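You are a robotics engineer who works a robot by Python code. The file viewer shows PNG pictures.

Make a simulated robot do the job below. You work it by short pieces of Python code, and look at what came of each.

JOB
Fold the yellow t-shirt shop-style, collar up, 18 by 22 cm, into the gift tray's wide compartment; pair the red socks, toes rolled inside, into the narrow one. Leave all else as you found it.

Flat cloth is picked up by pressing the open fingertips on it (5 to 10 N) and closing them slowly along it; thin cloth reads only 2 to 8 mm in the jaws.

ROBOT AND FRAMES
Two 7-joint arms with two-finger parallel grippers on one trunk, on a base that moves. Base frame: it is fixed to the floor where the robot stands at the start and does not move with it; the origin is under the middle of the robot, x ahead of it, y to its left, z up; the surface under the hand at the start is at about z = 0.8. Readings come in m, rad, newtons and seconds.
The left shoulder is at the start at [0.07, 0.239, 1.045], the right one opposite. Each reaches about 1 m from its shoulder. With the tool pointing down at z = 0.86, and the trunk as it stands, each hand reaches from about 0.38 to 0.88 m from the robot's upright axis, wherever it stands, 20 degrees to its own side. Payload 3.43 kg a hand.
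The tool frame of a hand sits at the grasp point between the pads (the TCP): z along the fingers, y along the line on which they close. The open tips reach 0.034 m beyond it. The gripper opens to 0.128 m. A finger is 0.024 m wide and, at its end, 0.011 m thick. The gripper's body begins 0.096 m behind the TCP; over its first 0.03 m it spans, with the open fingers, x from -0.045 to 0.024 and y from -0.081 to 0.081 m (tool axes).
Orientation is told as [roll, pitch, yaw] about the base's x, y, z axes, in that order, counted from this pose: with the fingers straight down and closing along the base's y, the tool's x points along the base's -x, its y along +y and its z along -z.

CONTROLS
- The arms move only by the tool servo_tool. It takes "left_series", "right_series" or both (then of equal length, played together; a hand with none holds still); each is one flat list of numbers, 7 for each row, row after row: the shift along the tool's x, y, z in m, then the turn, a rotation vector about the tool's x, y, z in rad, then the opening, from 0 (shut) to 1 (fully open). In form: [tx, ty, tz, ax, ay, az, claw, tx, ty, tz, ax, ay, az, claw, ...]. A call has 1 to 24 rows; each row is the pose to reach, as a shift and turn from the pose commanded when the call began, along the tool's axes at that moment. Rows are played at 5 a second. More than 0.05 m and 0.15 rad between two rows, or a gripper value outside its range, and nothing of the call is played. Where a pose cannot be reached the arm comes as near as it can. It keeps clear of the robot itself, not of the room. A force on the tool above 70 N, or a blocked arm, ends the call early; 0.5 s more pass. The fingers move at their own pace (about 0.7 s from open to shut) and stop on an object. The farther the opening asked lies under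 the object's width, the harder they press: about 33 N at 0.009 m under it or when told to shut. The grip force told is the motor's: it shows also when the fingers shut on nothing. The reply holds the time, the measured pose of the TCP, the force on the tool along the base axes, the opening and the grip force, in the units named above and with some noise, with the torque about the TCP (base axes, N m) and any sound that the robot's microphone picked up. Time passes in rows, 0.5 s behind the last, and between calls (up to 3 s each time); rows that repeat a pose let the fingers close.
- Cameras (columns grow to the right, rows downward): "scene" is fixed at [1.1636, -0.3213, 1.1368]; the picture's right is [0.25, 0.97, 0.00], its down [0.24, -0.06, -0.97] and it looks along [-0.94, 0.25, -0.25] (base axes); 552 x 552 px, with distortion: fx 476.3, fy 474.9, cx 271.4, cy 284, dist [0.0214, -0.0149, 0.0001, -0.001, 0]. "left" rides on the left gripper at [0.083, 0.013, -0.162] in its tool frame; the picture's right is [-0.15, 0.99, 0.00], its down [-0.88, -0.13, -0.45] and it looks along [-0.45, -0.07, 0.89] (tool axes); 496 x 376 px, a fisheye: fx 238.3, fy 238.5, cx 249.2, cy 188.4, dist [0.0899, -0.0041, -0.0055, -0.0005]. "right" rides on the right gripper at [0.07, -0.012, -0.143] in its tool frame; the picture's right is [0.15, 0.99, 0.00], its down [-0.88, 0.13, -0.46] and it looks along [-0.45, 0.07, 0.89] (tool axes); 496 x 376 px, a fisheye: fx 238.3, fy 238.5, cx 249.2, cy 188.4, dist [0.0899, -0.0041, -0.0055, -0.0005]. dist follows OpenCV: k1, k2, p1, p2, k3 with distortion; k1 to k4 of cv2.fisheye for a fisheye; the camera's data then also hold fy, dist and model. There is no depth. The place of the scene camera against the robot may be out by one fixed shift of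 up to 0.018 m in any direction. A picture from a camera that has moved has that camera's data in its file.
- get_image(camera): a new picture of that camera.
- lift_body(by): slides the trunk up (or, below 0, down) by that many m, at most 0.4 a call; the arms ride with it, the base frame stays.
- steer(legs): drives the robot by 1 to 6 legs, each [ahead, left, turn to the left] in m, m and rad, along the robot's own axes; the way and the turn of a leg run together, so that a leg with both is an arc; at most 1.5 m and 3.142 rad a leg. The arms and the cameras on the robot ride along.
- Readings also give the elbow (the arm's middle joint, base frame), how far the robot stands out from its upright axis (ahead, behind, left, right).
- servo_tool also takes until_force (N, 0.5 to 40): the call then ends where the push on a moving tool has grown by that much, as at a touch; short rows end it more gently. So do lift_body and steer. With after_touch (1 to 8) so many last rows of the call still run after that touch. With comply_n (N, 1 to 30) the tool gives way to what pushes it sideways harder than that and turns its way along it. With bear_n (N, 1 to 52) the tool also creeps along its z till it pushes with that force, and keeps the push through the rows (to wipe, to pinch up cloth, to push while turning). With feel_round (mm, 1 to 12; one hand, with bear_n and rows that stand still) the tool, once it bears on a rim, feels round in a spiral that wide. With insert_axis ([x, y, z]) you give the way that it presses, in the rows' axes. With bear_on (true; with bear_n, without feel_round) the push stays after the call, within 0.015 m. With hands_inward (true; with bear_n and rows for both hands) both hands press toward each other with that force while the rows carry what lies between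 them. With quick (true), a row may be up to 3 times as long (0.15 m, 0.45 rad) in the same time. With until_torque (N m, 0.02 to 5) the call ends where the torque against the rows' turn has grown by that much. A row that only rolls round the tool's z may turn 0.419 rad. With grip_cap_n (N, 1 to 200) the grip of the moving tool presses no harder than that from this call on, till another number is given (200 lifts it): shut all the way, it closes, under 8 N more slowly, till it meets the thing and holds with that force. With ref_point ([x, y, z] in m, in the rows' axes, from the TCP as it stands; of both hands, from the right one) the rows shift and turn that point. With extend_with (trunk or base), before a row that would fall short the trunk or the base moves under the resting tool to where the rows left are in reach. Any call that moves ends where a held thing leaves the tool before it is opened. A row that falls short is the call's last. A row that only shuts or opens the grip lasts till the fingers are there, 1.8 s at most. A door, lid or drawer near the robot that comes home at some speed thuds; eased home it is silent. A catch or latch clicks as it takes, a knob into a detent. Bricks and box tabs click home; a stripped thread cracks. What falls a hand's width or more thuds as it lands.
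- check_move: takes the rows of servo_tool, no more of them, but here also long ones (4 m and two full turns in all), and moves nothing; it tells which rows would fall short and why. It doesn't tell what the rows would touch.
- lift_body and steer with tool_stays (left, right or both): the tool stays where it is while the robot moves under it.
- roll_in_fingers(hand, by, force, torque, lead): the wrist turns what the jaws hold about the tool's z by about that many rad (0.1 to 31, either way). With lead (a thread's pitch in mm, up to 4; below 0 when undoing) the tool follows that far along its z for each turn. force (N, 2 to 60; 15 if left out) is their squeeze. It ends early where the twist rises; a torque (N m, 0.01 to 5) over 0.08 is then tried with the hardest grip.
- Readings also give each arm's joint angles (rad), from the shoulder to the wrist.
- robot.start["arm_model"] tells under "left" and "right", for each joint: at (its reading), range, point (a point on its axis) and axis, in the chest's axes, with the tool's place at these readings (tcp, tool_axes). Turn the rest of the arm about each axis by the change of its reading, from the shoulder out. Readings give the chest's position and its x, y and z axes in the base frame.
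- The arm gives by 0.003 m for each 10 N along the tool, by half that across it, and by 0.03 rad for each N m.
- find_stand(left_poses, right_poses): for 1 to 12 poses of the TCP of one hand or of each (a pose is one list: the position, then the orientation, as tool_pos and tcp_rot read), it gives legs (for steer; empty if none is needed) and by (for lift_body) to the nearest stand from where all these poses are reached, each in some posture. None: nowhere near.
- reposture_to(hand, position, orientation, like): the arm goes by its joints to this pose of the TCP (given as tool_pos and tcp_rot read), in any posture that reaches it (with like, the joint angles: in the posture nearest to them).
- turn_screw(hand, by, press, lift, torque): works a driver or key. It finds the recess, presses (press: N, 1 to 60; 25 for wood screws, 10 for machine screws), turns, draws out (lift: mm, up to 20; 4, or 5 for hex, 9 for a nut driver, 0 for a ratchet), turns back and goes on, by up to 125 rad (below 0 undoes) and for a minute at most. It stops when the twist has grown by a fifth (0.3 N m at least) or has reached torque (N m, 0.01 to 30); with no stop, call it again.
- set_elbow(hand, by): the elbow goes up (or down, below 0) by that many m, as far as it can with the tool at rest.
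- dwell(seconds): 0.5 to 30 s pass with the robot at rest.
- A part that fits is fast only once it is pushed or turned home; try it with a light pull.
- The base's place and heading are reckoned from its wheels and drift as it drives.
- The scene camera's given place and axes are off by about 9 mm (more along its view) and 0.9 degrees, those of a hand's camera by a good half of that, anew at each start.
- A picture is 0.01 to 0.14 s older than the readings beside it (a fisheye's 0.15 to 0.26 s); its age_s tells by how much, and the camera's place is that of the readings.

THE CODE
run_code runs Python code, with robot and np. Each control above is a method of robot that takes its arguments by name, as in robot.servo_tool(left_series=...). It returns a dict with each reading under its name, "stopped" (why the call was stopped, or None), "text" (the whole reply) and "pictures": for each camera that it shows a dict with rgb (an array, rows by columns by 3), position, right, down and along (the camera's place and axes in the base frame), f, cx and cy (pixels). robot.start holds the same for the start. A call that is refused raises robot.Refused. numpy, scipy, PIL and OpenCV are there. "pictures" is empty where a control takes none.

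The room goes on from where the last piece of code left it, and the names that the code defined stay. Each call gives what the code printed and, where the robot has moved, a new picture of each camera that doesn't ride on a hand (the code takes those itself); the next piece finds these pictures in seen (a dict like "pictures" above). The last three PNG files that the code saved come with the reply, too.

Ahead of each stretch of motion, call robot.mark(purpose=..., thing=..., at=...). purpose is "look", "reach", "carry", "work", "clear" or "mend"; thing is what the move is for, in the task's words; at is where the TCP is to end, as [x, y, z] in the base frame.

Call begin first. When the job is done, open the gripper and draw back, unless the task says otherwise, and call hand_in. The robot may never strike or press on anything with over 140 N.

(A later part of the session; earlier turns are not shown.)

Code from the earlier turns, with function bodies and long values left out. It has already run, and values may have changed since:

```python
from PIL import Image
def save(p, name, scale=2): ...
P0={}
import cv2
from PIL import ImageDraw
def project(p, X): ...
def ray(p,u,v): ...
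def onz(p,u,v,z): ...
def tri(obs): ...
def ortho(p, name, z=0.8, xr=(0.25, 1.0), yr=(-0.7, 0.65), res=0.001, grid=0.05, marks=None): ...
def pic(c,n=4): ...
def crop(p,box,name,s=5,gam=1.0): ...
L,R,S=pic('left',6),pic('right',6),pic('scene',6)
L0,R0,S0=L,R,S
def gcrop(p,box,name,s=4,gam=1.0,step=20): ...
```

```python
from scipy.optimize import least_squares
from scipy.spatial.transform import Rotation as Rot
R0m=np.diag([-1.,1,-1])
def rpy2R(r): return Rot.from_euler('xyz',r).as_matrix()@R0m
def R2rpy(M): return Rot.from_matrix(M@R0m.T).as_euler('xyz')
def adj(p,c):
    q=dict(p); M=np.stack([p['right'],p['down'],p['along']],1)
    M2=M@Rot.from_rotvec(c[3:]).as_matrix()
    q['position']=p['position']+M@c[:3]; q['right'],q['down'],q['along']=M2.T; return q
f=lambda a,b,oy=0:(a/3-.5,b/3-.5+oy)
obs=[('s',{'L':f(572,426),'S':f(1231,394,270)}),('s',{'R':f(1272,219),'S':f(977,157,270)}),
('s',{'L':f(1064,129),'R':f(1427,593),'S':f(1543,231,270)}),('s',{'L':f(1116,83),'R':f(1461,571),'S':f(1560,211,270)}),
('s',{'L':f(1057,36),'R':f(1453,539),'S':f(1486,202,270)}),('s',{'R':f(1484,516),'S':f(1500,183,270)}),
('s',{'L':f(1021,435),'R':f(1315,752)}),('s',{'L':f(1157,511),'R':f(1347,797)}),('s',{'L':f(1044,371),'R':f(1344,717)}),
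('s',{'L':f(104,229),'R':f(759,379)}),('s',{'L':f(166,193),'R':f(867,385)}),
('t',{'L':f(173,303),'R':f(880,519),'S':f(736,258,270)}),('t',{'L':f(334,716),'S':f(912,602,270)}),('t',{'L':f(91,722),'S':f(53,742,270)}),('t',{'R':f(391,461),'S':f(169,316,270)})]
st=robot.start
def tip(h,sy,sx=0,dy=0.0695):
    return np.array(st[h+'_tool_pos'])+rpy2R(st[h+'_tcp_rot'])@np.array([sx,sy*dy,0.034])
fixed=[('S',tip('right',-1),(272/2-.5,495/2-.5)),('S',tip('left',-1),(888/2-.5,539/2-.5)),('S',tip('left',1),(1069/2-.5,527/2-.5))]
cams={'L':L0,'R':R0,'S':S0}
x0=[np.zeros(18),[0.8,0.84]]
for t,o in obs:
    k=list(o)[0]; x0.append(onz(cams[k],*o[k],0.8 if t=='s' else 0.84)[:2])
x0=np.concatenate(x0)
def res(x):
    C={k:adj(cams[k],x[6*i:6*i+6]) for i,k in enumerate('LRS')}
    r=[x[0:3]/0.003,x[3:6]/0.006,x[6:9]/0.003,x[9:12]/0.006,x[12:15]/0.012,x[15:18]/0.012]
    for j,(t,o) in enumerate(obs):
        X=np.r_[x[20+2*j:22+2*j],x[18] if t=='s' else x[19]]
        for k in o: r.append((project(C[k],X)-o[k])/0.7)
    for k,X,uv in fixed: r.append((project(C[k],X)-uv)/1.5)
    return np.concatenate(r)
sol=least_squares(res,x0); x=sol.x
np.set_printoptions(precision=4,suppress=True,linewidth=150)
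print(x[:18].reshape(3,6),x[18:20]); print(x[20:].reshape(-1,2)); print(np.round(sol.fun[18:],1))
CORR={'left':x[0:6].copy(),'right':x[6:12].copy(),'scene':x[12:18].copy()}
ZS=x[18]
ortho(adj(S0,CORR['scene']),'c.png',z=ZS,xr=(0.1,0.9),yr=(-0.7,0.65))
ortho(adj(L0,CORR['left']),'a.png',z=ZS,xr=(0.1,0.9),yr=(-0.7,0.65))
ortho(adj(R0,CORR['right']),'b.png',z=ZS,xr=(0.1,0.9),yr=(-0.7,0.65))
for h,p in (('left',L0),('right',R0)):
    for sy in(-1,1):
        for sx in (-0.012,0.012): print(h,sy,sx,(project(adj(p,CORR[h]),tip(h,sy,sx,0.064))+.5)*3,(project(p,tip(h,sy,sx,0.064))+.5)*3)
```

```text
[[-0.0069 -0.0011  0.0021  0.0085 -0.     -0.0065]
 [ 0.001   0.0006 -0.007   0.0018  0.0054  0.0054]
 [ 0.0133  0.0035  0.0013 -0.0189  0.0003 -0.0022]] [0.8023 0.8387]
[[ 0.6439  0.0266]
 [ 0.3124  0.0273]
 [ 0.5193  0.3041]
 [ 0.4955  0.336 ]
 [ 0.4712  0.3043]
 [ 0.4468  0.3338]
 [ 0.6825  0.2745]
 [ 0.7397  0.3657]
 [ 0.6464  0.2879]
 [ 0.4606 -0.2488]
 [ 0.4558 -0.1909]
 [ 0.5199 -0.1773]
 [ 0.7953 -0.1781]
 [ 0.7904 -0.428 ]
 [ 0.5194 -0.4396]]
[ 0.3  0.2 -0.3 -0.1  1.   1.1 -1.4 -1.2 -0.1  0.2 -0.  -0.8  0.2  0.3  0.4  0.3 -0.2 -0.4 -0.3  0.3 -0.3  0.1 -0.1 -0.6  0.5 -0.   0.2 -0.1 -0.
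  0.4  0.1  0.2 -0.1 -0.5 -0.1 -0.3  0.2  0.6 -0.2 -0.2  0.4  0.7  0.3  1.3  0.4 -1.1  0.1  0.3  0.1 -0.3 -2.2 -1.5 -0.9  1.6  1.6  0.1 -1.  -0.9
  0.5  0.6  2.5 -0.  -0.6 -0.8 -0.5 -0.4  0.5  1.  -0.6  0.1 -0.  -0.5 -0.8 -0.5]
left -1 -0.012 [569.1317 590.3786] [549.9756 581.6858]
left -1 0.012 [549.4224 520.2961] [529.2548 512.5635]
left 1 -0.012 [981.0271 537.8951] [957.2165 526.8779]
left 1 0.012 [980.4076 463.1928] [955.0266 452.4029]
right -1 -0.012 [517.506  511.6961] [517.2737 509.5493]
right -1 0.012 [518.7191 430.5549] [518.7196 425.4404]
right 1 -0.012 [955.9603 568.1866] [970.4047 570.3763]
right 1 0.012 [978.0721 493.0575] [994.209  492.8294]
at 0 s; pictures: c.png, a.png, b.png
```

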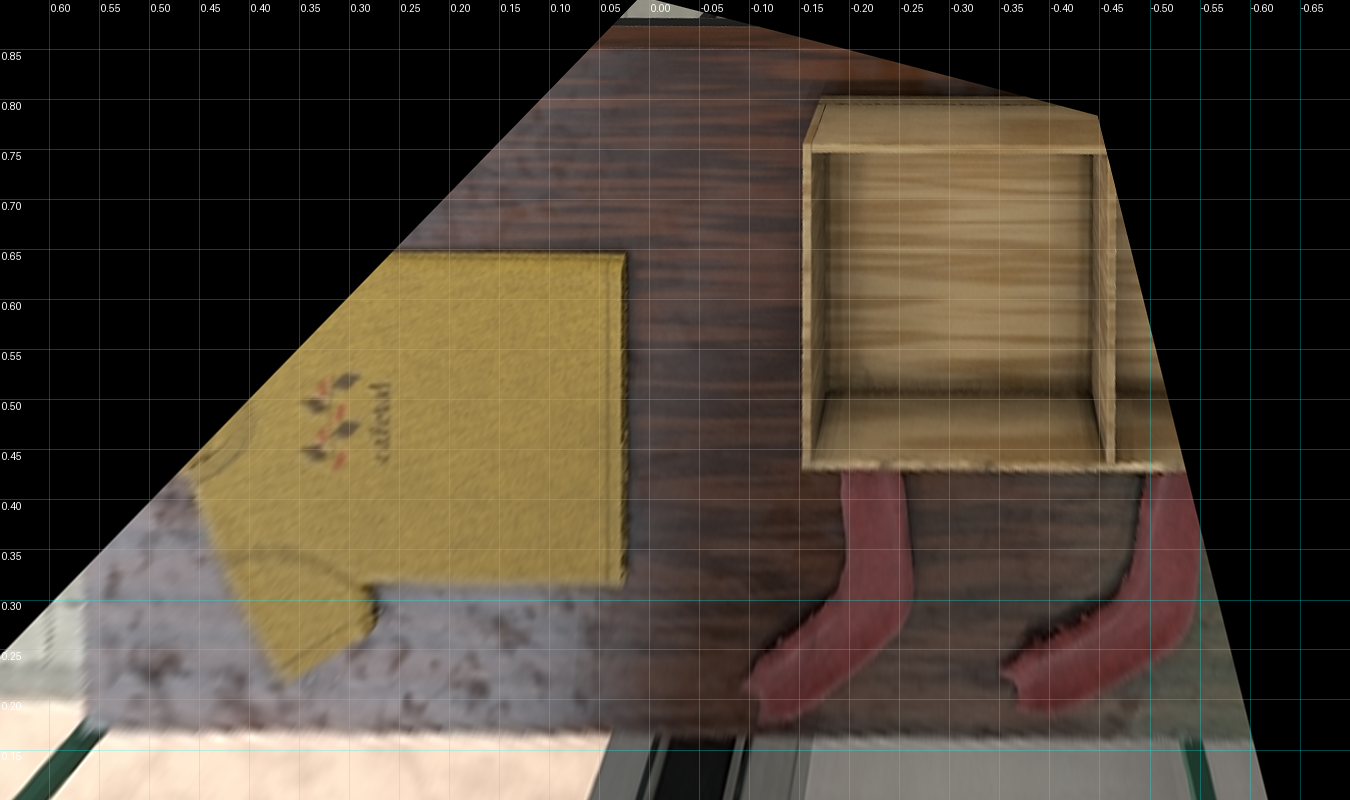

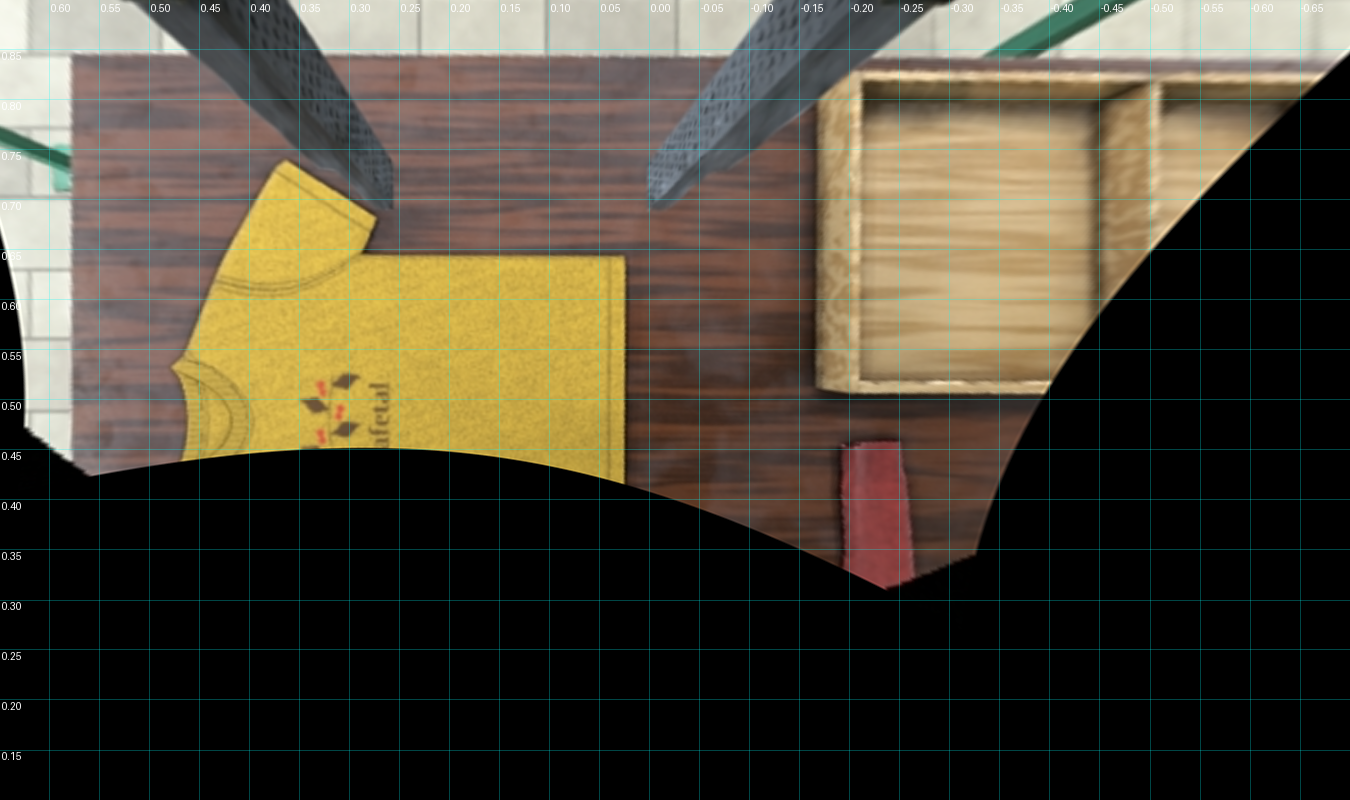

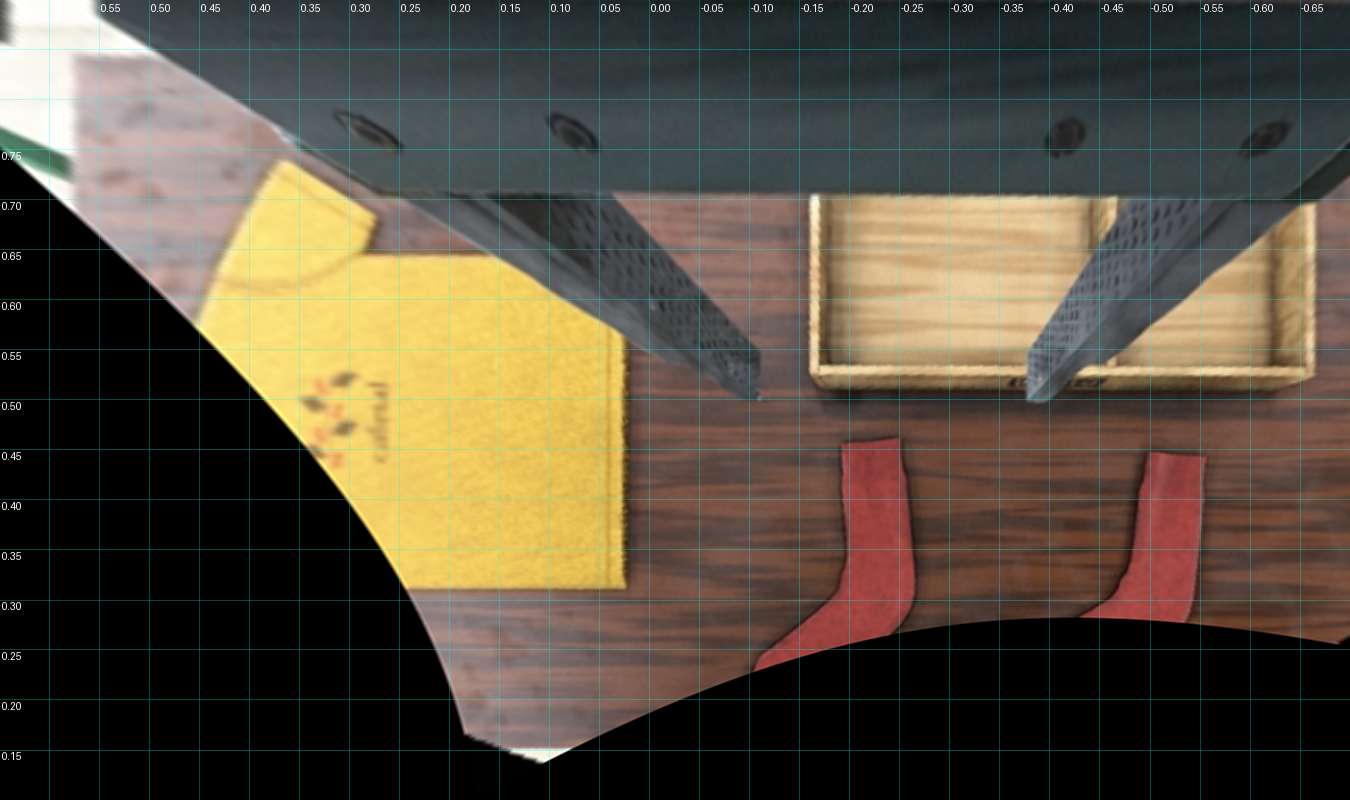

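```python
AM=robot.start['arm_model']
def fk(h,q,full=False):
    m=AM[h]; Rm=np.eye(3); t=np.zeros(3); pts=[];axs=[]
    for i in range(7):
        a=np.array(m['axis'][i]);a/=np.linalg.norm(a); p=np.array(m['point'][i])
        pts.append(Rm@p+t); axs.append(Rm@a)
        Ri=Rot.from_rotvec(a*(q[i]-m['at'][i])).as_matrix()
        t=Rm@(p-Ri@p)+t; Rm=Rm@Ri
    P=Rm@np.array(m['tcp'])+t; M=Rm@np.array(m['tool_axes']).T
    return (P,M,np.array(pts),np.array(axs)) if full else (P,M)
def ik(h,P,M,chest,q0,yaw=0,it=60):
    Rz=Rot.from_euler('z',yaw).as_matrix()
    P=Rz.T@(np.array(P)-chest); M=Rz.T@M
    rg=np.array(AM[h]['range']); q=np.array(q0,float); mid=rg.mean(1); half=(rg[:,1]-rg[:,0])/2
    for _ in range(it):
        p,m,pts,axs=fk(h,q,True)
        e=np.r_[P-p,0.3*Rot.from_matrix(M@m.T).as_rotvec()]
        J=np.vstack([np.cross(axs,p-pts).T,0.3*axs.T])
        Ji=J.T@np.linalg.inv(J@J.T+1e-4*np.eye(6))
        s=(q-mid)/half
        dq=Ji@e+(np.eye(7)-Ji@J)@(-0.15*s**7)
        dq*=min(1,0.3/np.abs(dq).max())
        q=np.clip(q+dq,rg[:,0],rg[:,1])
    p,m,pts,axs=fk(h,q,True)
    err=np.linalg.norm(np.r_[P-p,0.3*Rot.from_matrix(M@m.T).as_rotvec()])
    return q,err,Rz@pts[3]+chest
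def ori(yaw,tilt=0,az=0):
    # yaw about z (deg); then the fingers lean by tilt (deg) toward azimuth az (deg)
    a=np.radians(az); ax=np.array([np.sin(a),-np.cos(a),0])
    return Rot.from_rotvec(ax*np.radians(tilt)).as_matrix()@Rot.from_euler('z',yaw,degrees=True).as_matrix()@R0m
print(ori(0,30,0)[:,2])
def tcp(tipP,M): return np.array(tipP)-0.034*M[:,2]
def test(h,seq,chest,q0=None,yaw=0,verbose=True):
    q=np.array(AM[h]['at']) if q0 is None else np.array(q0); worst=0; mm=9
    rg=np.array(AM[h]['range'])
    for P,M in seq:
        q,e,el=ik(h,tcp(P,M),M,np.array(chest),q,yaw); worst=max(worst,e)
        mg=np.minimum(q-rg[:,0],rg[:,1]-q).min(); mm=min(mm,mg)
        if verbose: print(h,np.round(P,2),np.round(q,2),'err %.3f marg %.2f'%(e,mg),np.round(el,2))
    return worst,mm
def seq1(y,yw,dy=-0.10):
    return [([0.568,y,0.9],ori(yw)),([0.568,y,0.8],ori(yw)),([0.62,y+dy/2,1.0],ori(yw,20)),([0.78,y+dy,1.17],ori(yw,40)),([0.6,y+dy,1.0],ori(yw,40)),([0.39,y+dy,0.81],ori(yw,40)),([0.36,y+dy,0.87],ori(yw,30)),([0.72,y+dy,0.8],ori(yw,0)),([0.42,y+dy,0.81],ori(yw,30))]
for bx in (0,-0.06,-0.12):
  for by in (0,0.12):
    for bz in (1.045,1.15,1.25):
        print(bx,by,bz,np.round(test('left',seq1(0.428,-90),[bx,by,bz],verbose=False),3),np.round(test('right',seq1(0.045,-90),[bx,by,bz],verbose=False),3))
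```

```text
[ 0.5    0.    -0.866]
0 0 1.045 [0.241 0.   ] [0.105 0.   ]
0 0 1.15 [0.213 0.   ] [0.093 0.   ]
0 0 1.25 [0.138 0.   ] [0.038 0.   ]
0 0.12 1.045 [0.247 0.   ] [0.23 0.  ]
0 0.12 1.15 [0.222 0.   ] [0.209 0.   ]
0 0.12 1.25 [0.143 0.   ] [0.132 0.   ]
-0.06 0 1.045 [0.134 0.   ] [0.043 0.   ]
-0.06 0 1.15 [0.112 0.   ] [0.03 0.  ]
-0.06 0 1.25 [0.055 0.   ] [0.    0.032]
-0.06 0.12 1.045 [0.148 0.   ] [0.136 0.   ]
-0.06 0.12 1.15 [0.128 0.   ] [0.118 0.   ]
-0.06 0.12 1.25 [0.069 0.   ] [0.06 0.  ]
-0.12 0 1.045 [0.762 0.   ] [1.411 0.   ]
-0.12 0 1.15 [1.077 0.   ] [1.301 0.   ]
-0.12 0 1.25 [1.314 0.   ] [1.082 0.   ]
-0.12 0.12 1.045 [0.683 0.   ] [0.944 0.   ]
-0.12 0.12 1.15 [0.706 0.   ] [0.763 0.   ]
-0.12 0.12 1.25 [0.866 0.   ] [0.7 0. ]
at 0 s; pictures: none, as the robot has not moved
```

```python
test('left',seq1(0.428,-90),[-0.08,0.12,1.25]); test('right',seq1(0.045,-90),[-0.08,0.12,1.25])
for h in AM:
    p=np.array(AM[h]['point']); print(np.linalg.norm(p[3]-p[1]),np.linalg.norm(p[5]-p[3]),np.linalg.norm(p[5]-np.array(AM[h]['tcp'])))
print(robot.find_stand(left_poses=[list(tcp(P,M))+list(R2rpy(M)) for P,M in seq1(0.428,-90)],right_poses=[list(tcp(P,M))+list(R2rpy(M)) for P,M in seq1(0.045,-90)]))
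```

```text
left [0.57 0.43 0.9 ] [ 1.44  0.79 -1.58  1.57  1.48 -1.47 -0.79] err 0.000 marg 0.54 [0.31 0.64 1.21]
left [0.57 0.43 0.8 ] [ 1.27  0.75 -1.58  1.47  1.37 -1.34 -0.82] err 0.000 marg 0.67 [0.31 0.63 1.15]
left [0.62 0.38 1.  ] [ 1.57  0.78 -1.57  1.76  1.28 -1.38 -0.57] err 0.000 marg 0.63 [0.31 0.64 1.25]
left [0.78 0.33 1.17] [ 1.72  0.55 -1.49  1.38  1.15 -1.29 -0.69] err 0.000 marg 0.72 [0.36 0.55 1.31]
left [0.6  0.33 1.  ] [ 1.49  0.8  -1.59  2.1   0.8  -1.37 -0.18] err 0.000 marg 0.41 [0.31 0.64 1.22]
left [0.39 0.33 0.81] [ 0.84  0.86 -1.64  2.46  0.09 -1.59  0.05] err 0.000 marg 0.06 [0.21 0.66 1.05]
left [0.36 0.33 0.87] [ 1.14  0.87 -1.72  2.51  0.51 -1.66  0.16] err 0.043 marg 0.00 [0.26 0.67 1.12]
left [0.72 0.33 0.8 ] [ 1.31  0.18 -1.51  0.51  1.43 -1.36 -1.23] err 0.000 marg 0.48 [0.4  0.41 1.14]
left [0.42 0.33 0.81] [ 1.03  0.85 -1.65  2.35  0.45 -1.48  0.02] err 0.000 marg 0.16 [0.25 0.66 1.09]
right [0.57 0.04 0.9 ] [ 1.51  0.37 -1.7   1.49 -1.61  1.42 -0.44] err 0.000 marg 0.59 [ 0.4  -0.24  1.22]
right [0.57 0.04 0.8 ] [ 1.35  0.33 -1.72  1.39 -1.74  1.32 -0.48] err 0.000 marg 0.68 [ 0.39 -0.23  1.16]
right [ 0.62 -0.01  1.  ] [ 1.67  0.52 -1.71  1.72 -1.83  1.35 -0.33] err 0.000 marg 0.66 [ 0.37 -0.3   1.29]
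right [ 0.78 -0.06  1.17] [ 1.81  0.49 -1.66  1.37 -1.92  1.21 -0.61] err 0.000 marg 0.80 [ 0.37 -0.29  1.34]
right [ 0.6  -0.06  1.  ] [ 1.6   0.71 -1.75  2.09 -2.33  1.33 -0.05] err 0.000 marg 0.42 [ 0.33 -0.38  1.26]
right [ 0.39 -0.06  0.81] [ 1.24  0.67 -2.13  2.45 -2.86  1.62  0.45] err 0.047 marg 0.00 [ 0.31 -0.36  1.12]
right [ 0.36 -0.06  0.87] [ 1.34  0.71 -1.95  2.51 -2.6   1.65  0.38] err 0.035 marg 0.00 [ 0.32 -0.38  1.16]
right [ 0.72 -0.06  0.8 ] [ 1.34  0.13 -1.65  0.48 -1.58  1.32 -1.21] err 0.000 marg 0.44 [ 0.4  -0.14  1.15]
right [ 0.42 -0.06  0.81] [ 1.18  0.74 -1.83  2.34 -2.67  1.49  0.17] err 0.000 marg 0.18 [ 0.29 -0.39  1.11]
0.4296818939634296 0.3382092399683959 0.23601027520004292
0.4296274316195371 0.33814039983415173 0.23600646177594375
{'stopped': None, 'text': 'legs: [[0.15, 0.075, 0.0]]\nby: 0.4', 'legs': [[0.15, 0.075, 0.0]], 'by': 0.4, 'pictures': {}}
at 0 s; pictures: scene
```

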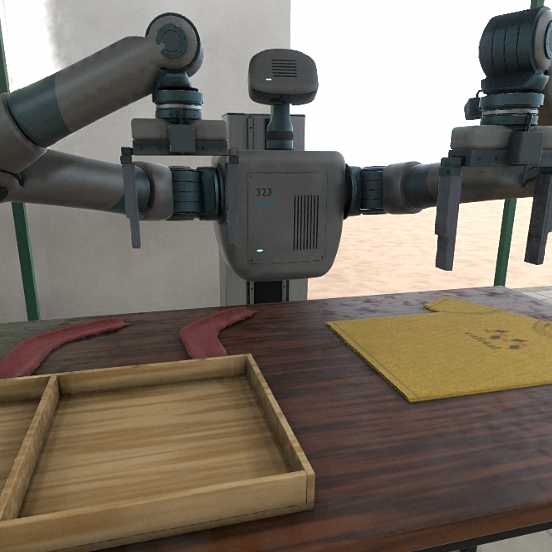

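```python
def seq1(y,yw,dy=-0.10):
    return [([0.568,y,0.9],ori(yw)),([0.568,y,0.8],ori(yw)),([0.62,y+dy/2,1.0],ori(yw,20)),([0.80,y+dy,1.17],ori(yw,35)),([0.6,y+dy,1.0],ori(yw,35)),([0.41,y+dy,0.81],ori(yw,35)),([0.385,y+dy,0.86],ori(yw,30)),([0.55,y+dy,0.9],ori(yw,10)),([0.74,y+dy,0.8],ori(yw,10)),([0.6,y+dy,0.95],ori(yw,20)),([0.43,y+dy,0.81],ori(yw,30))]
for bx in (0,-0.04,-0.08):
  for by in (0,0.12):
    for bz in (1.2,1.28,1.36,1.44):
        print(bx,by,bz,np.round(test('left',seq1(0.428,-90),[bx,by,bz],verbose=False),3),np.round(test('right',seq1(0.045,-90),[bx,by,bz],verbose=False),3))
```

```text
0 0 1.2 [0.139 0.   ] [0.043 0.   ]
0 0 1.28 [0.059 0.   ] [0.    0.029]
0 0 1.36 [0.    0.075] [0.    0.004]
0 0 1.44 [0.    0.279] [0.026 0.   ]
0 0.12 1.2 [0.15 0.  ] [0.138 0.   ]
0 0.12 1.28 [0.072 0.   ] [0.062 0.   ]
0 0.12 1.36 [0.    0.045] [0.092 0.   ]
0 0.12 1.44 [0.    0.252] [0.111 0.   ]
-0.04 0 1.2 [0.078 0.   ] [0.003 0.   ]
-0.04 0 1.28 [0.01 0.  ] [0.    0.102]
-0.04 0 1.36 [0.    0.146] [0.    0.013]
-0.04 0 1.44 [1.538 0.   ] [0.029 0.   ]
-0.04 0.12 1.2 [0.093 0.   ] [0.083 0.   ]
-0.04 0.12 1.28 [0.026 0.   ] [0.033 0.   ]
-0.04 0.12 1.36 [0.    0.117] [0.077 0.   ]
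-0.04 0.12 1.44 [0.    0.278] [0.102 0.   ]
-0.08 0 1.2 [0.02 0.  ] [0.    0.085]
-0.08 0 1.28 [0.    0.073] [0.    0.162]
-0.08 0 1.36 [1.304 0.   ] [0.028 0.031]
-0.08 0 1.44 [0.05  0.328] [0.07 0.  ]
-0.08 0.12 1.2 [0.036 0.   ] [0.028 0.   ]
-0.08 0.12 1.28 [0.    0.043] [0.01 0.  ]
-0.08 0.12 1.36 [0.  0.2] [0.057 0.   ]
-0.08 0.12 1.44 [0.045 0.352] [0.087 0.   ]
at 0 s; pictures: none, as the robot has not moved
```

```python
from scipy.interpolate import PchipInterpolator, CubicSpline
from scipy.spatial.transform import Slerp, RotationSpline
H=('left','right'); cmd={}; last={}
def sync(r,hands=H):
    for h in hands: cmd[h]=(np.array(r[h+'_tool_pos'],float),rpy2R(r[h+'_tcp_rot']))
def tipof(r,h): return np.array(r[h+'_tool_pos'])+0.034*rpy2R(r[h+'_tcp_rot'])[:,2]
def show(r,hands=H):
    last['r']=r
    print('t',r['time'],'stopped',r['stopped'],'chest',r['chest position'],'base',r['robot x, y, heading'])
    for h in hands: print(' ',h,'tip',tipof(r,h),'rpy',np.round(np.degrees(r[h+'_tcp_rot']),1),'F',r[h+'_force'],'open',r[h+'_opening'],'g',r[h+'_grip_force'],'q',np.round(r[h+'_joint angles'],2))
    ex=[l for l in r['text'].split('\n') if not l.startswith(('left_','right_','time','trunk','robot x','stands','chest'))]
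    if ex: print('  ',ex)
OP={'left':0.128,'right':0.128}
def cur(h): P,M=cmd[h]; return (P+0.034*M[:,2],M,OP[h])
def rowsof(h,poses):
    P0_,M0=cmd[h]; out=[]
    for T,M,o in poses:
        out+=list(M0.T@(tcp(T,M)-P0_))+list(Rot.from_matrix(M0.T@M).as_rotvec())+[float(np.clip(o/0.128,0,1))]
    return [float(v) for v in out]
def ease(n,a=0.25):
    t=np.linspace(0,1,1001); v=np.minimum(1,np.minimum(t,1-t)/a+0.15) if a>0 else np.ones_like(t)
    s=np.cumsum(v); s=(s-s[0])/(s[-1]-s[0]); return np.interp(np.arange(1,n+1)/n,t,s)
def path(h,wps,n,knots=None,a=0.25,start=None):
    w=[cur(h) if start is None else start]+list(wps)
    T=np.array([p[0] for p in w],float); Rs=Rot.from_matrix([p[1] for p in w]); O=np.array([p[2] for p in w],float)
    if knots is None:
        d=np.maximum(np.linalg.norm(np.diff(T,axis=0),axis=1),0.3*(Rs[:-1].inv()*Rs[1:]).magnitude())+1e-4
        knots=np.r_[0,np.cumsum(d)]
    k=np.array(knots,float); k/=k[-1]; s=np.clip(ease(n,a),0,1)
    Ts=PchipInterpolator(k,T)(s); Os=np.interp(s,k,O); Ms=Slerp(k,Rs)(s).as_matrix()
    return [(Ts[i],Ms[i],Os[i]) for i in range(n)]
def steps(h,poses):
    w=[cur(h)]+poses; P=np.array([tcp(p[0],p[1]) for p in w]); Rs=Rot.from_matrix([p[1] for p in w])
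    return round(float(np.linalg.norm(np.diff(P,axis=0),axis=1).max()),4),round(float((Rs[:-1].inv()*Rs[1:]).magnitude().max()),3)
def check(**hp):
    for h in hp: print(h,'steps',steps(h,hp[h]))
    n=len(next(iter(hp.values()))); idx=np.unique(np.linspace(0,n-1,min(n,24)).round().astype(int))
    print(robot.check_move(**{h+'_series':rowsof(h,[hp[h][i] for i in idx]) for h in hp})['text'])
def play(hp,quiet=False,**kw):
    n=len(next(iter(hp.values()))); nc=-(-n//24); cuts=np.linspace(0,n,nc+1).round().astype(int)
    for a,b in zip(cuts[:-1],cuts[1:]):
        r=robot.servo_tool(**{h+'_series':rowsof(h,hp[h][a:b]) for h in hp},**kw)
        for h in hp:
            T,M,o=hp[h][b-1]; cmd[h]=(tcp(T,M),M); OP[h]=o
            e=np.linalg.norm(np.array(r[h+'_tool_pos'])-cmd[h][0])
            if r['stopped'] or 'bear_n' in kw or e>0.006:
                if e>0.006 and not r['stopped'] and 'bear_n' not in kw: print('off by',h,e)
                sync(r,[h])
        last['r']=r
        if r['stopped']: break
    if not quiet: show(r,list(hp))
    return r
def cam(c,n=3): return adj(pic(c,n),CORR[c])
robot.mark(purpose='reach',thing='yellow t-shirt',at=[0.568,0.428,0.87])
r=robot.lift_body(by=0.235,tool_stays='both'); show(r)
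r=robot.steer(legs=[[-0.08,0,0]],tool_stays='right'); show(r); sync(r)
```

```text
t 4.2 stopped None chest [0.0052, -0.0008, 1.2799] base [0.0026, -0.0021, -0.003]
  left tip [0.6395 0.1316 0.9867] rpy [0.1 0.1 0.1] F [0.1, 0.0, -0.1] open 0.1281 g 0.0 q [ 1.38  0.5  -1.33  1.63  1.4  -1.73  1.1 ]
  right tip [ 0.4545 -0.2577  0.9986] rpy [0.  0.1 0. ] F [0.3, -1.1, -0.6] open 0.1281 g 0.1 q [ 1.32  0.96 -1.29  2.3  -1.63  1.72 -1.82]
t 6.5 stopped None chest [-0.0749, -0.0007, 1.2799] base [-0.0817, 0.0033, -0.001]
  left tip [0.5593 0.1316 0.9872] rpy [0.1 0.  0.1] F [0.1, -0.2, -0.2] open 0.1281 g 0.0 q [ 1.38  0.49 -1.33  1.63  1.4  -1.73  1.11]
  right tip [ 0.4546 -0.2571  0.9981] rpy [0.  0.2 0. ] F [0.1, -0.4, -0.3] open 0.1281 g 0.1 q [ 1.34  0.87 -1.29  2.05 -1.66  1.73 -2.  ]
at 6 s; pictures: scene
```

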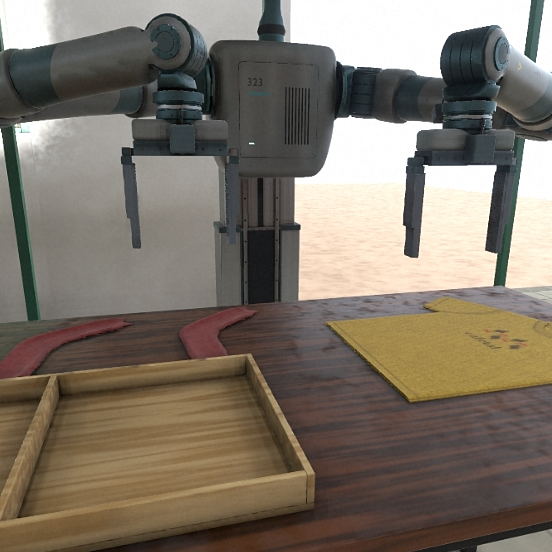

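```python
L1,R1=cam('left'),cam('right')
pl=path('left',[([0.568,0.39,0.93],ori(-80),0.05),([0.568,0.428,0.86],ori(-90),0.04)],16)
pr=path('right',[([0.555,0.01,0.93],ori(-80),0.05),([0.568,0.046,0.86],ori(-90),0.04)],16)
check(left=pl,right=pr)
robot.mark(purpose='reach',thing='yellow t-shirt',at=[0.568,0.428,0.835])
r=play(dict(left=pl,right=pr))
L2,R2=cam('left'),cam('right')
save(L2,'a.png');save(R2,'b.png')
def both(pa,pb,name,**kw):
    ortho(pa,'t1.png',**kw);ortho(pb,'t2.png',**kw)
    A,B=Image.open('t1.png'),Image.open('t2.png'); C=Image.new('RGB',(A.width,A.height*2)); C.paste(A,(0,0));C.paste(B,(0,A.height)); 
    import os; os.remove('t1.png');os.remove('t2.png'); C.save(name)
both(L2,R2,'c.png',z=ZS,xr=(0.35,0.8),yr=(-0.15,0.6),res=0.0007,marks=[(0.568,0.428),(0.568,0.046),(0.6439,0.0266),(0.5193,0.3041),(0.7397,0.3657),(0.6464,0.2879)])
```

```text
left steps (0.0307, 0.127)
right steps (0.0306, 0.127)
every row is in reach
t 11.0 stopped None chest [-0.0746, 0.0023, 1.2809] base [-0.0817, 0.0033, -0.001]
  left tip [0.5674 0.4287 0.861 ] rpy [  0.   -0.1 -89.9] F [-1.5, 1.7, -1.1] open 0.0399 g 0.0 q [ 1.22  0.92 -1.41  1.44  1.38 -1.42 -1.05]
  right tip [0.5667 0.0467 0.8609] rpy [  0.1  -0.1 -89.8] F [2.5, -1.0, 3.8] open 0.0395 g 0.0 q [ 1.21  0.1  -1.38  1.28 -1.97  1.6  -0.43]
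   ["left joints allow a turn about the tool's z of: [1.92, -4.014]", "right joints allow a turn about the tool's z of: [3.84, -2.618]"]
at 11 s; pictures: scene, a.png, b.png, c.png
```

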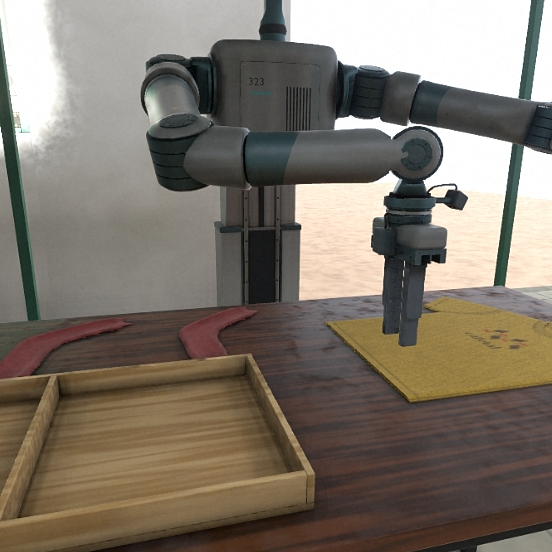

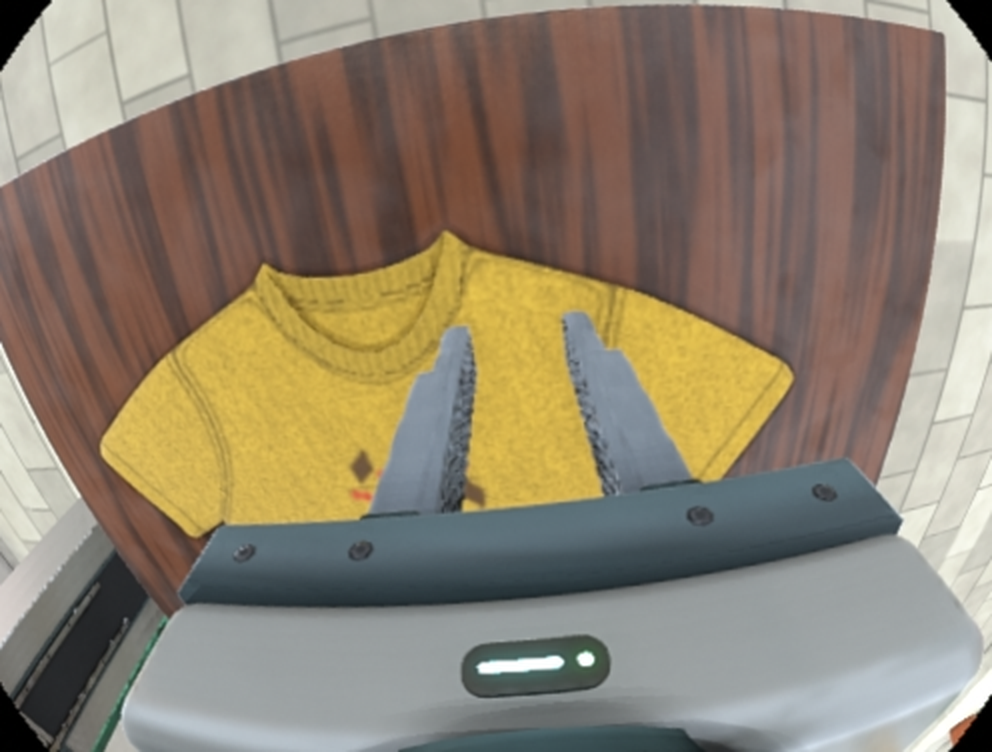

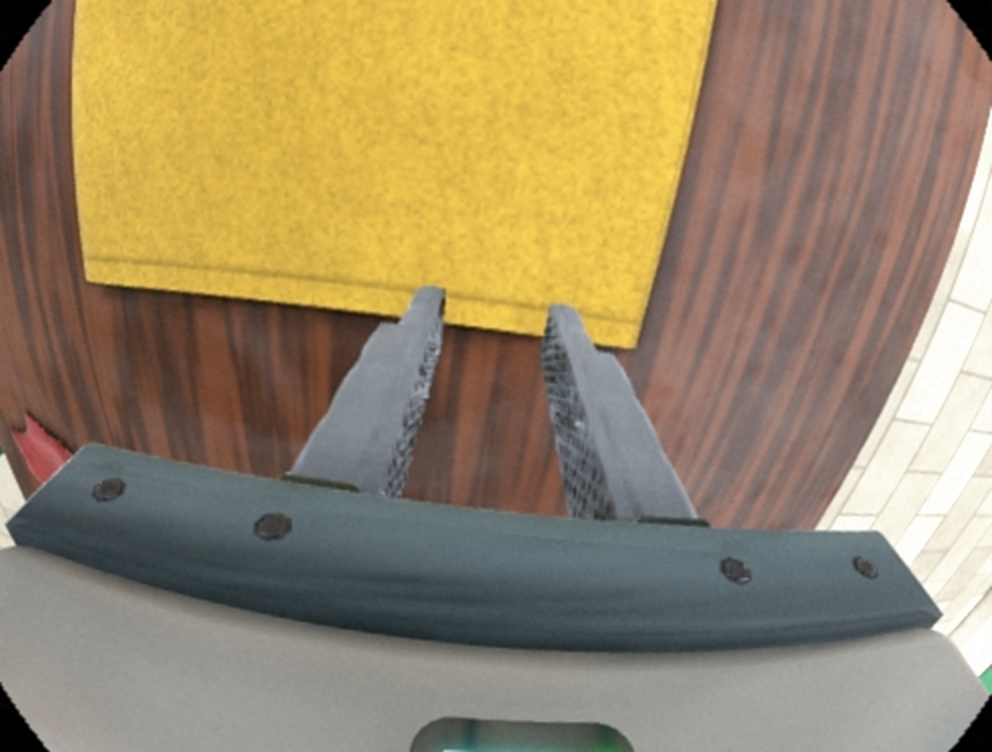

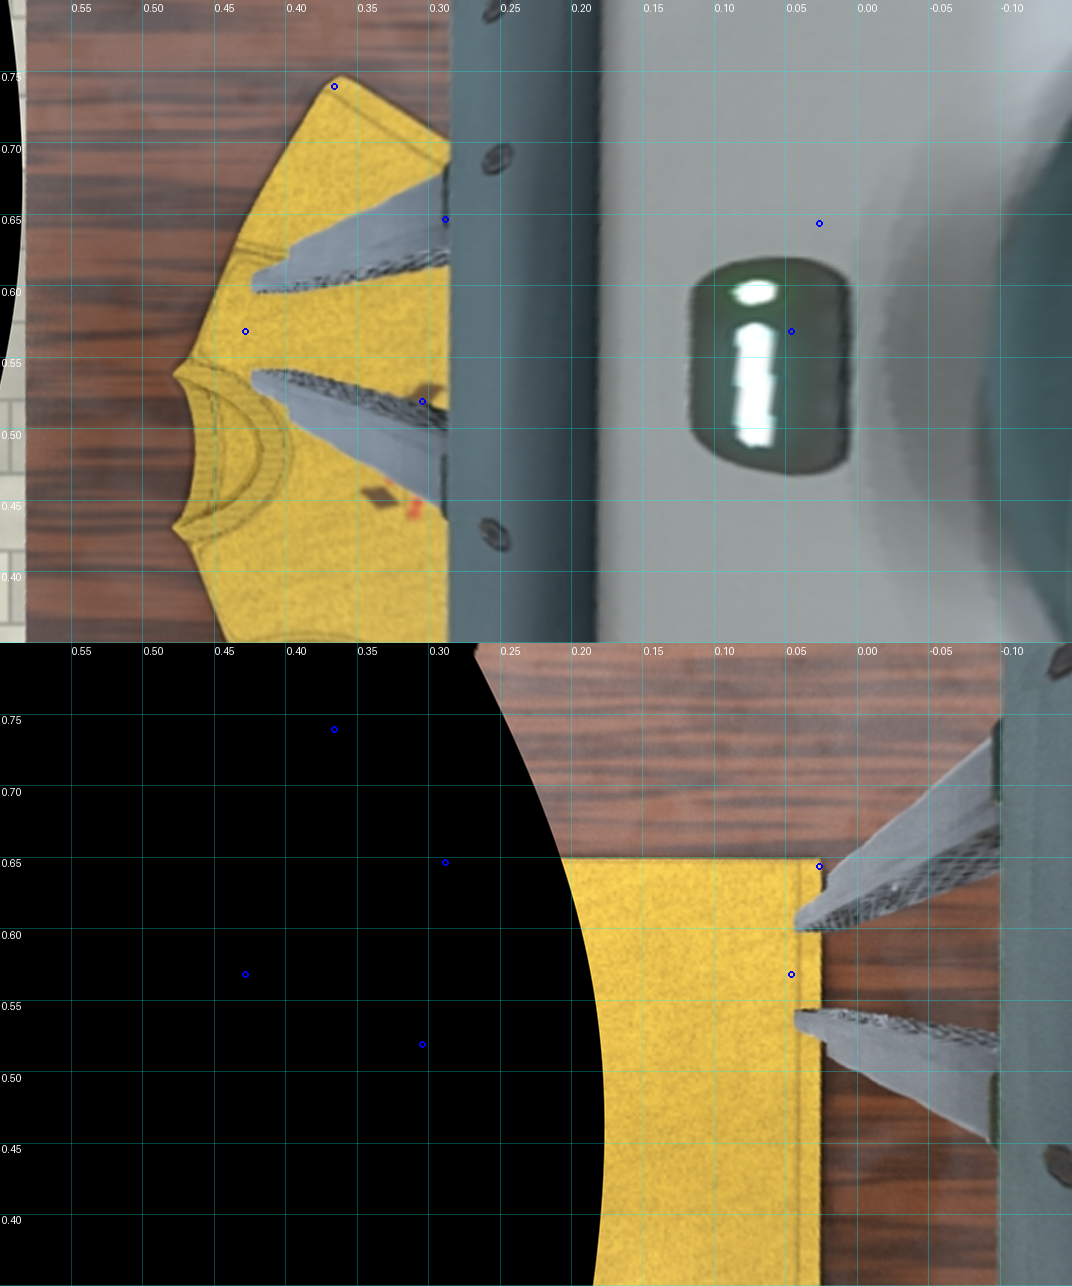

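```python
for uv in [(86,281),(637,348)]: print(onz(R2,uv[0]/2-.25,uv[1]/2-.25,ZS))
for uv in [(264,264),(446,230),(795,374),(101,450)]: print(onz(L2,uv[0]/2-.25,uv[1]/2-.25,ZS))
XF=0.574
pl=path('left',[([XF,0.429,0.815],ori(-90),0.04)],4)
pr=path('right',[([XF,0.045,0.815],ori(-90),0.04)],4)
r=play(dict(left=pl,right=pr))
pl=path('left',[([XF,0.429,0.790],ori(-90),0.04)],10,a=0)
pr=path('right',[([XF,0.045,0.790],ori(-90),0.04)],10,a=0)
r=play(dict(left=pl,right=pr),until_force=4)
print(r['text'])
```

```text
[0.3206 0.0272 0.8023]
[0.6507 0.0263 0.8023]
[0.4314 0.4794 0.8023]
[0.5389 0.4793 0.8023]
[0.7479 0.3645 0.8023]
[0.2262 0.3683 0.8023]
t 12.4 stopped None chest [-0.0745, 0.0025, 1.2809] base [-0.0816, 0.0033, -0.001]
  left tip [0.5725 0.4291 0.8154] rpy [ -0.1  -0.1 -89.9] F [-1.3, 2.0, -0.7] open 0.0399 g 0.1 q [ 1.16  0.88 -1.41  1.36  1.35 -1.36 -1.09]
  right tip [0.5727 0.0453 0.816 ] rpy [  0.1  -0.1 -89.8] F [2.6, -1.2, 4.7] open 0.0395 g 0.0 q [ 1.16  0.08 -1.41  1.2  -2.    1.53 -0.48]
   ["left joints allow a turn about the tool's z of: [1.92, -4.189]", "right joints allow a turn about the tool's z of: [3.84, -2.443]"]
t 14.5 stopped stopped in row 8 (left hand): the force on the tool changed by as much as was asked; the commanded pose now lies on the row's line, as far along as the tool got chest [-0.0751, 0.0022, 1.2807] base [-0.0817, 0.0033, -0.001]
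  left tip [0.5729 0.4291 0.8034] rpy [ -0.1  -0.1 -89.9] F [-0.5, 0.3, 2.0] open 0.0399 g 0.0 q [ 1.14  0.87 -1.41  1.34  1.34 -1.34 -1.1 ]
  right tip [0.5726 0.0457 0.8024] rpy [  0.1  -0.2 -89.9] F [-0.6, -1.2, 2.1] open 0.0395 g 0.1 q [ 1.15  0.07 -1.42  1.17 -2.01  1.51 -0.49]
   ["left joints allow a turn about the tool's z of: [1.92, -4.189]", "right joints allow a turn about the tool's z of: [3.84, -2.443]", "stopped in row 8 (left hand): the force on the tool changed by as much as was asked; the commanded pose now lies on the row's line, as far along as the tool got"]
time: 14.5
left_tool_pos: [0.573, 0.4292, 0.8374]
left_tcp_rot: [-0.002, -0.002, -1.569]
left_force: [-0.5, 0.3, 2.0]
left_torque: [0.03, -0.04, -0.01]
left_opening: 0.0399
left_grip_force: 0.0
left_joint angles: [1.141, 0.874, -1.412, 1.342, 1.34, -1.339, -1.098]
left_elbow: [0.264, 0.548, 1.161]
right_tool_pos: [0.5725, 0.0458, 0.8364]
right_tcp_rot: [0.002, -0.003, -1.569]
right_force: [-0.6, -1.2, 2.1]
right_torque: [0.15, -0.12, -0.01]
right_opening: 0.0395
right_grip_force: 0.1
right_joint angles: [1.15, 0.07, -1.422, 1.169, -2.009, 1.508, -0.492]
right_elbow: [0.384, -0.237, 1.11]
left joints allow a turn about the tool's z of: [1.92, -4.189]
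right joints allow a turn about the tool's z of: [3.84, -2.443]
trunk travel left (down, up): [-0.762, 0.178]
robot x, y, heading: [-0.0817, 0.0033, -0.001]
stands out: [0.72, 0.3, 0.62, 0.31]
chest position: [-0.0751, 0.0022, 1.2807]
chest axes: [[1.0, 0.0005, -0.0042], [-0.0005, 1.0, -0.0016], [0.0042, 0.0016, 1.0]]
stopped in row 8 (left hand): the force on the tool changed by as much as was asked; the commanded pose now lies on the row's line, as far along as the tool got
at 15 s; pictures: scene
```

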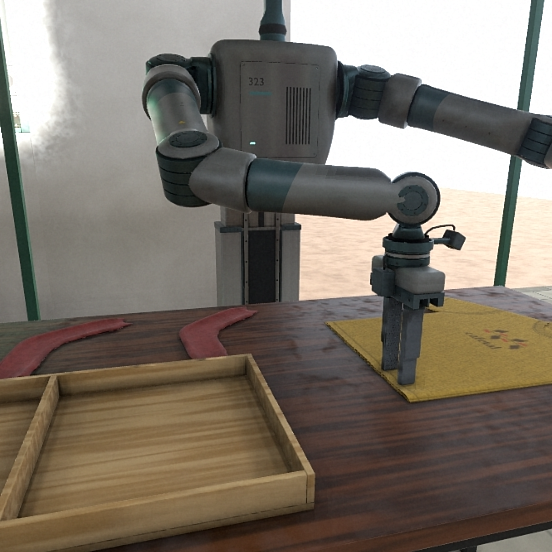

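```python
def pinch(hands,force=7,n=10,pre=4,shift=None):
    hp={}
    for h in hands:
        T,M,o=cur(h); sh=np.zeros(3) if shift is None else np.array(shift[h])
        hp[h]=[(T,M,o)]*pre+[(T+sh*(i+1)/n,M,o*(1-(i+1)/n)) for i in range(n)]+[(T+sh,M,0)]*2
    return play(hp,bear_n=force)
robot.mark(purpose='work',thing='yellow t-shirt',at=[0.573,0.429,0.835])
r=pinch(H)
L3,R3,S3=cam('left'),cam('right'),cam('scene')
save(L3,'a.png');save(R3,'b.png');crop(S3,(310,280,552,420),'c.png',5)
```

```text
t 28.4 stopped None chest [-0.0762, 0.0018, 1.2809] base [-0.0817, 0.0033, -0.001]
  left tip [0.5732 0.4286 0.803 ] rpy [  0.1  -0.3 -90. ] F [-0.6, -0.3, 7.4] open 0.0047 g 10.8 q [ 1.14  0.87 -1.41  1.34  1.34 -1.34 -1.1 ]
  right tip [0.5723 0.0458 0.802 ] rpy [  0.2  -0.1 -89.8] F [0.8, 0.3, 6.0] open 0.0047 g 4.3 q [ 1.15  0.07 -1.43  1.17 -2.01  1.5  -0.49]
   ["left joints allow a turn about the tool's z of: [1.92, -4.189]", "right joints allow a turn about the tool's z of: [3.84, -2.443]"]
at 28 s; pictures: scene, a.png, b.png, c.png
```

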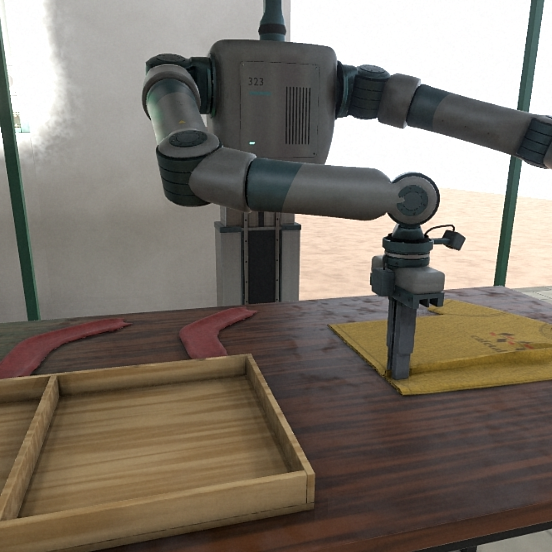

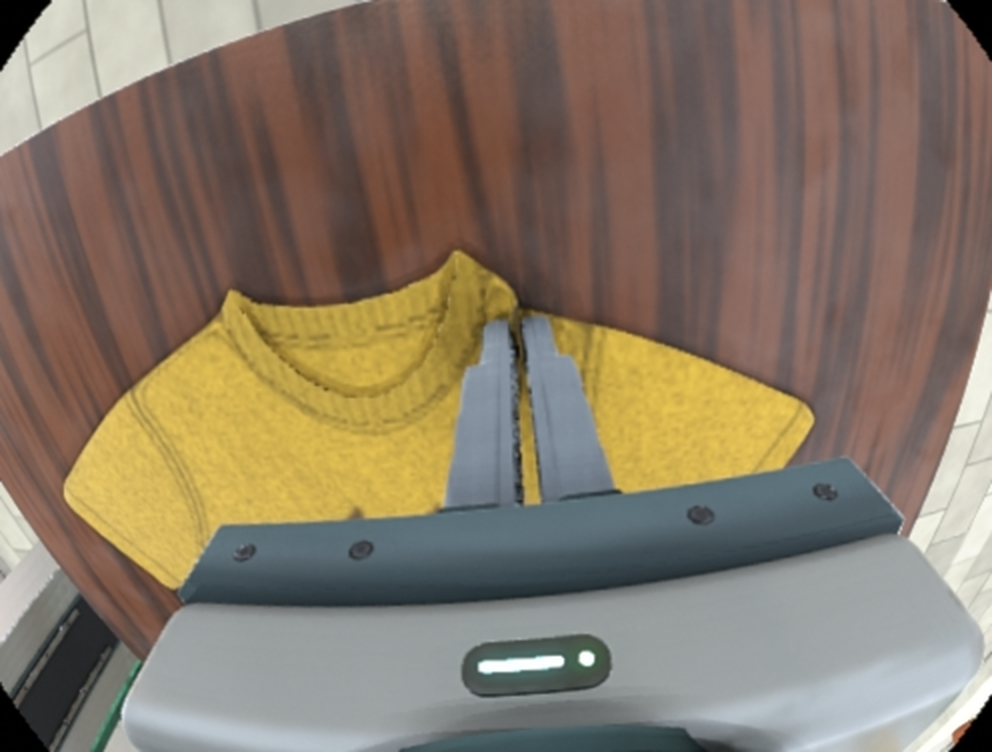

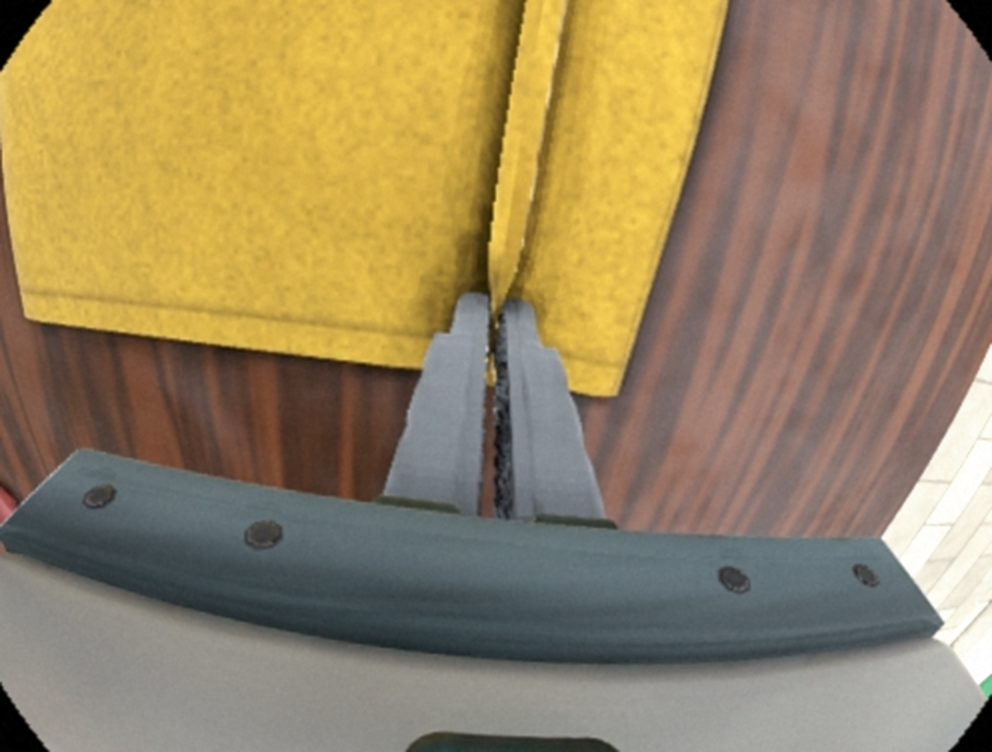

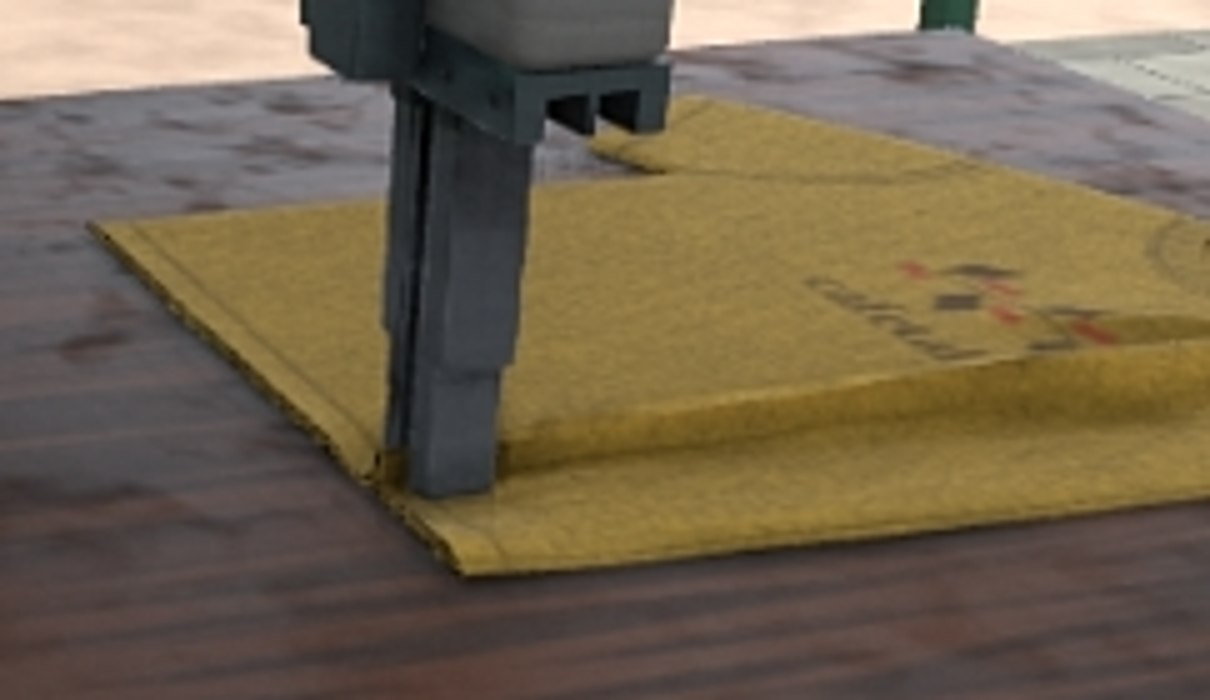

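```python
robot.mark(purpose='work',thing='yellow t-shirt',at=[0.58,0.40,0.97])
YL,YR=0.4286,0.0458
pl=path('left',[([0.573,YL,0.84],ori(-90),0),([0.59,YL-0.015,0.95],ori(-90,12),0)],10)
pr=path('right',[([0.573,YR,0.84],ori(-90),0),([0.59,YR-0.015,0.95],ori(-90,12),0)],10)
r=play(dict(left=pl,right=pr))
L3,R3,S3=cam('left'),cam('right'),cam('scene')
save(L3,'a.png');save(R3,'b.png');crop(S3,(310,240,552,420),'c.png',5)
```

```text
t 30.9 stopped None chest [-0.0746, 0.0024, 1.2811] base [-0.0816, 0.0033, -0.001]
  left tip [0.5897 0.4139 0.9467] rpy [ 11.8  -0.1 -90.1] F [-0.1, -0.7, -0.3] open 0.0046 g 10.1 q [ 1.29  1.   -1.33  1.65  1.3  -1.41 -0.93]
  right tip [0.5906 0.031  0.9467] rpy [ 11.6   0.  -90.2] F [-0.8, 0.1, -1.0] open 0.0046 g 4.5 q [ 1.32  0.18 -1.38  1.5  -2.03  1.63 -0.3 ]
   ["left joints allow a turn about the tool's z of: [2.094, -4.014]", "right joints allow a turn about the tool's z of: [3.665, -2.793]"]
at 31 s; pictures: scene, a.png, b.png, c.png
```

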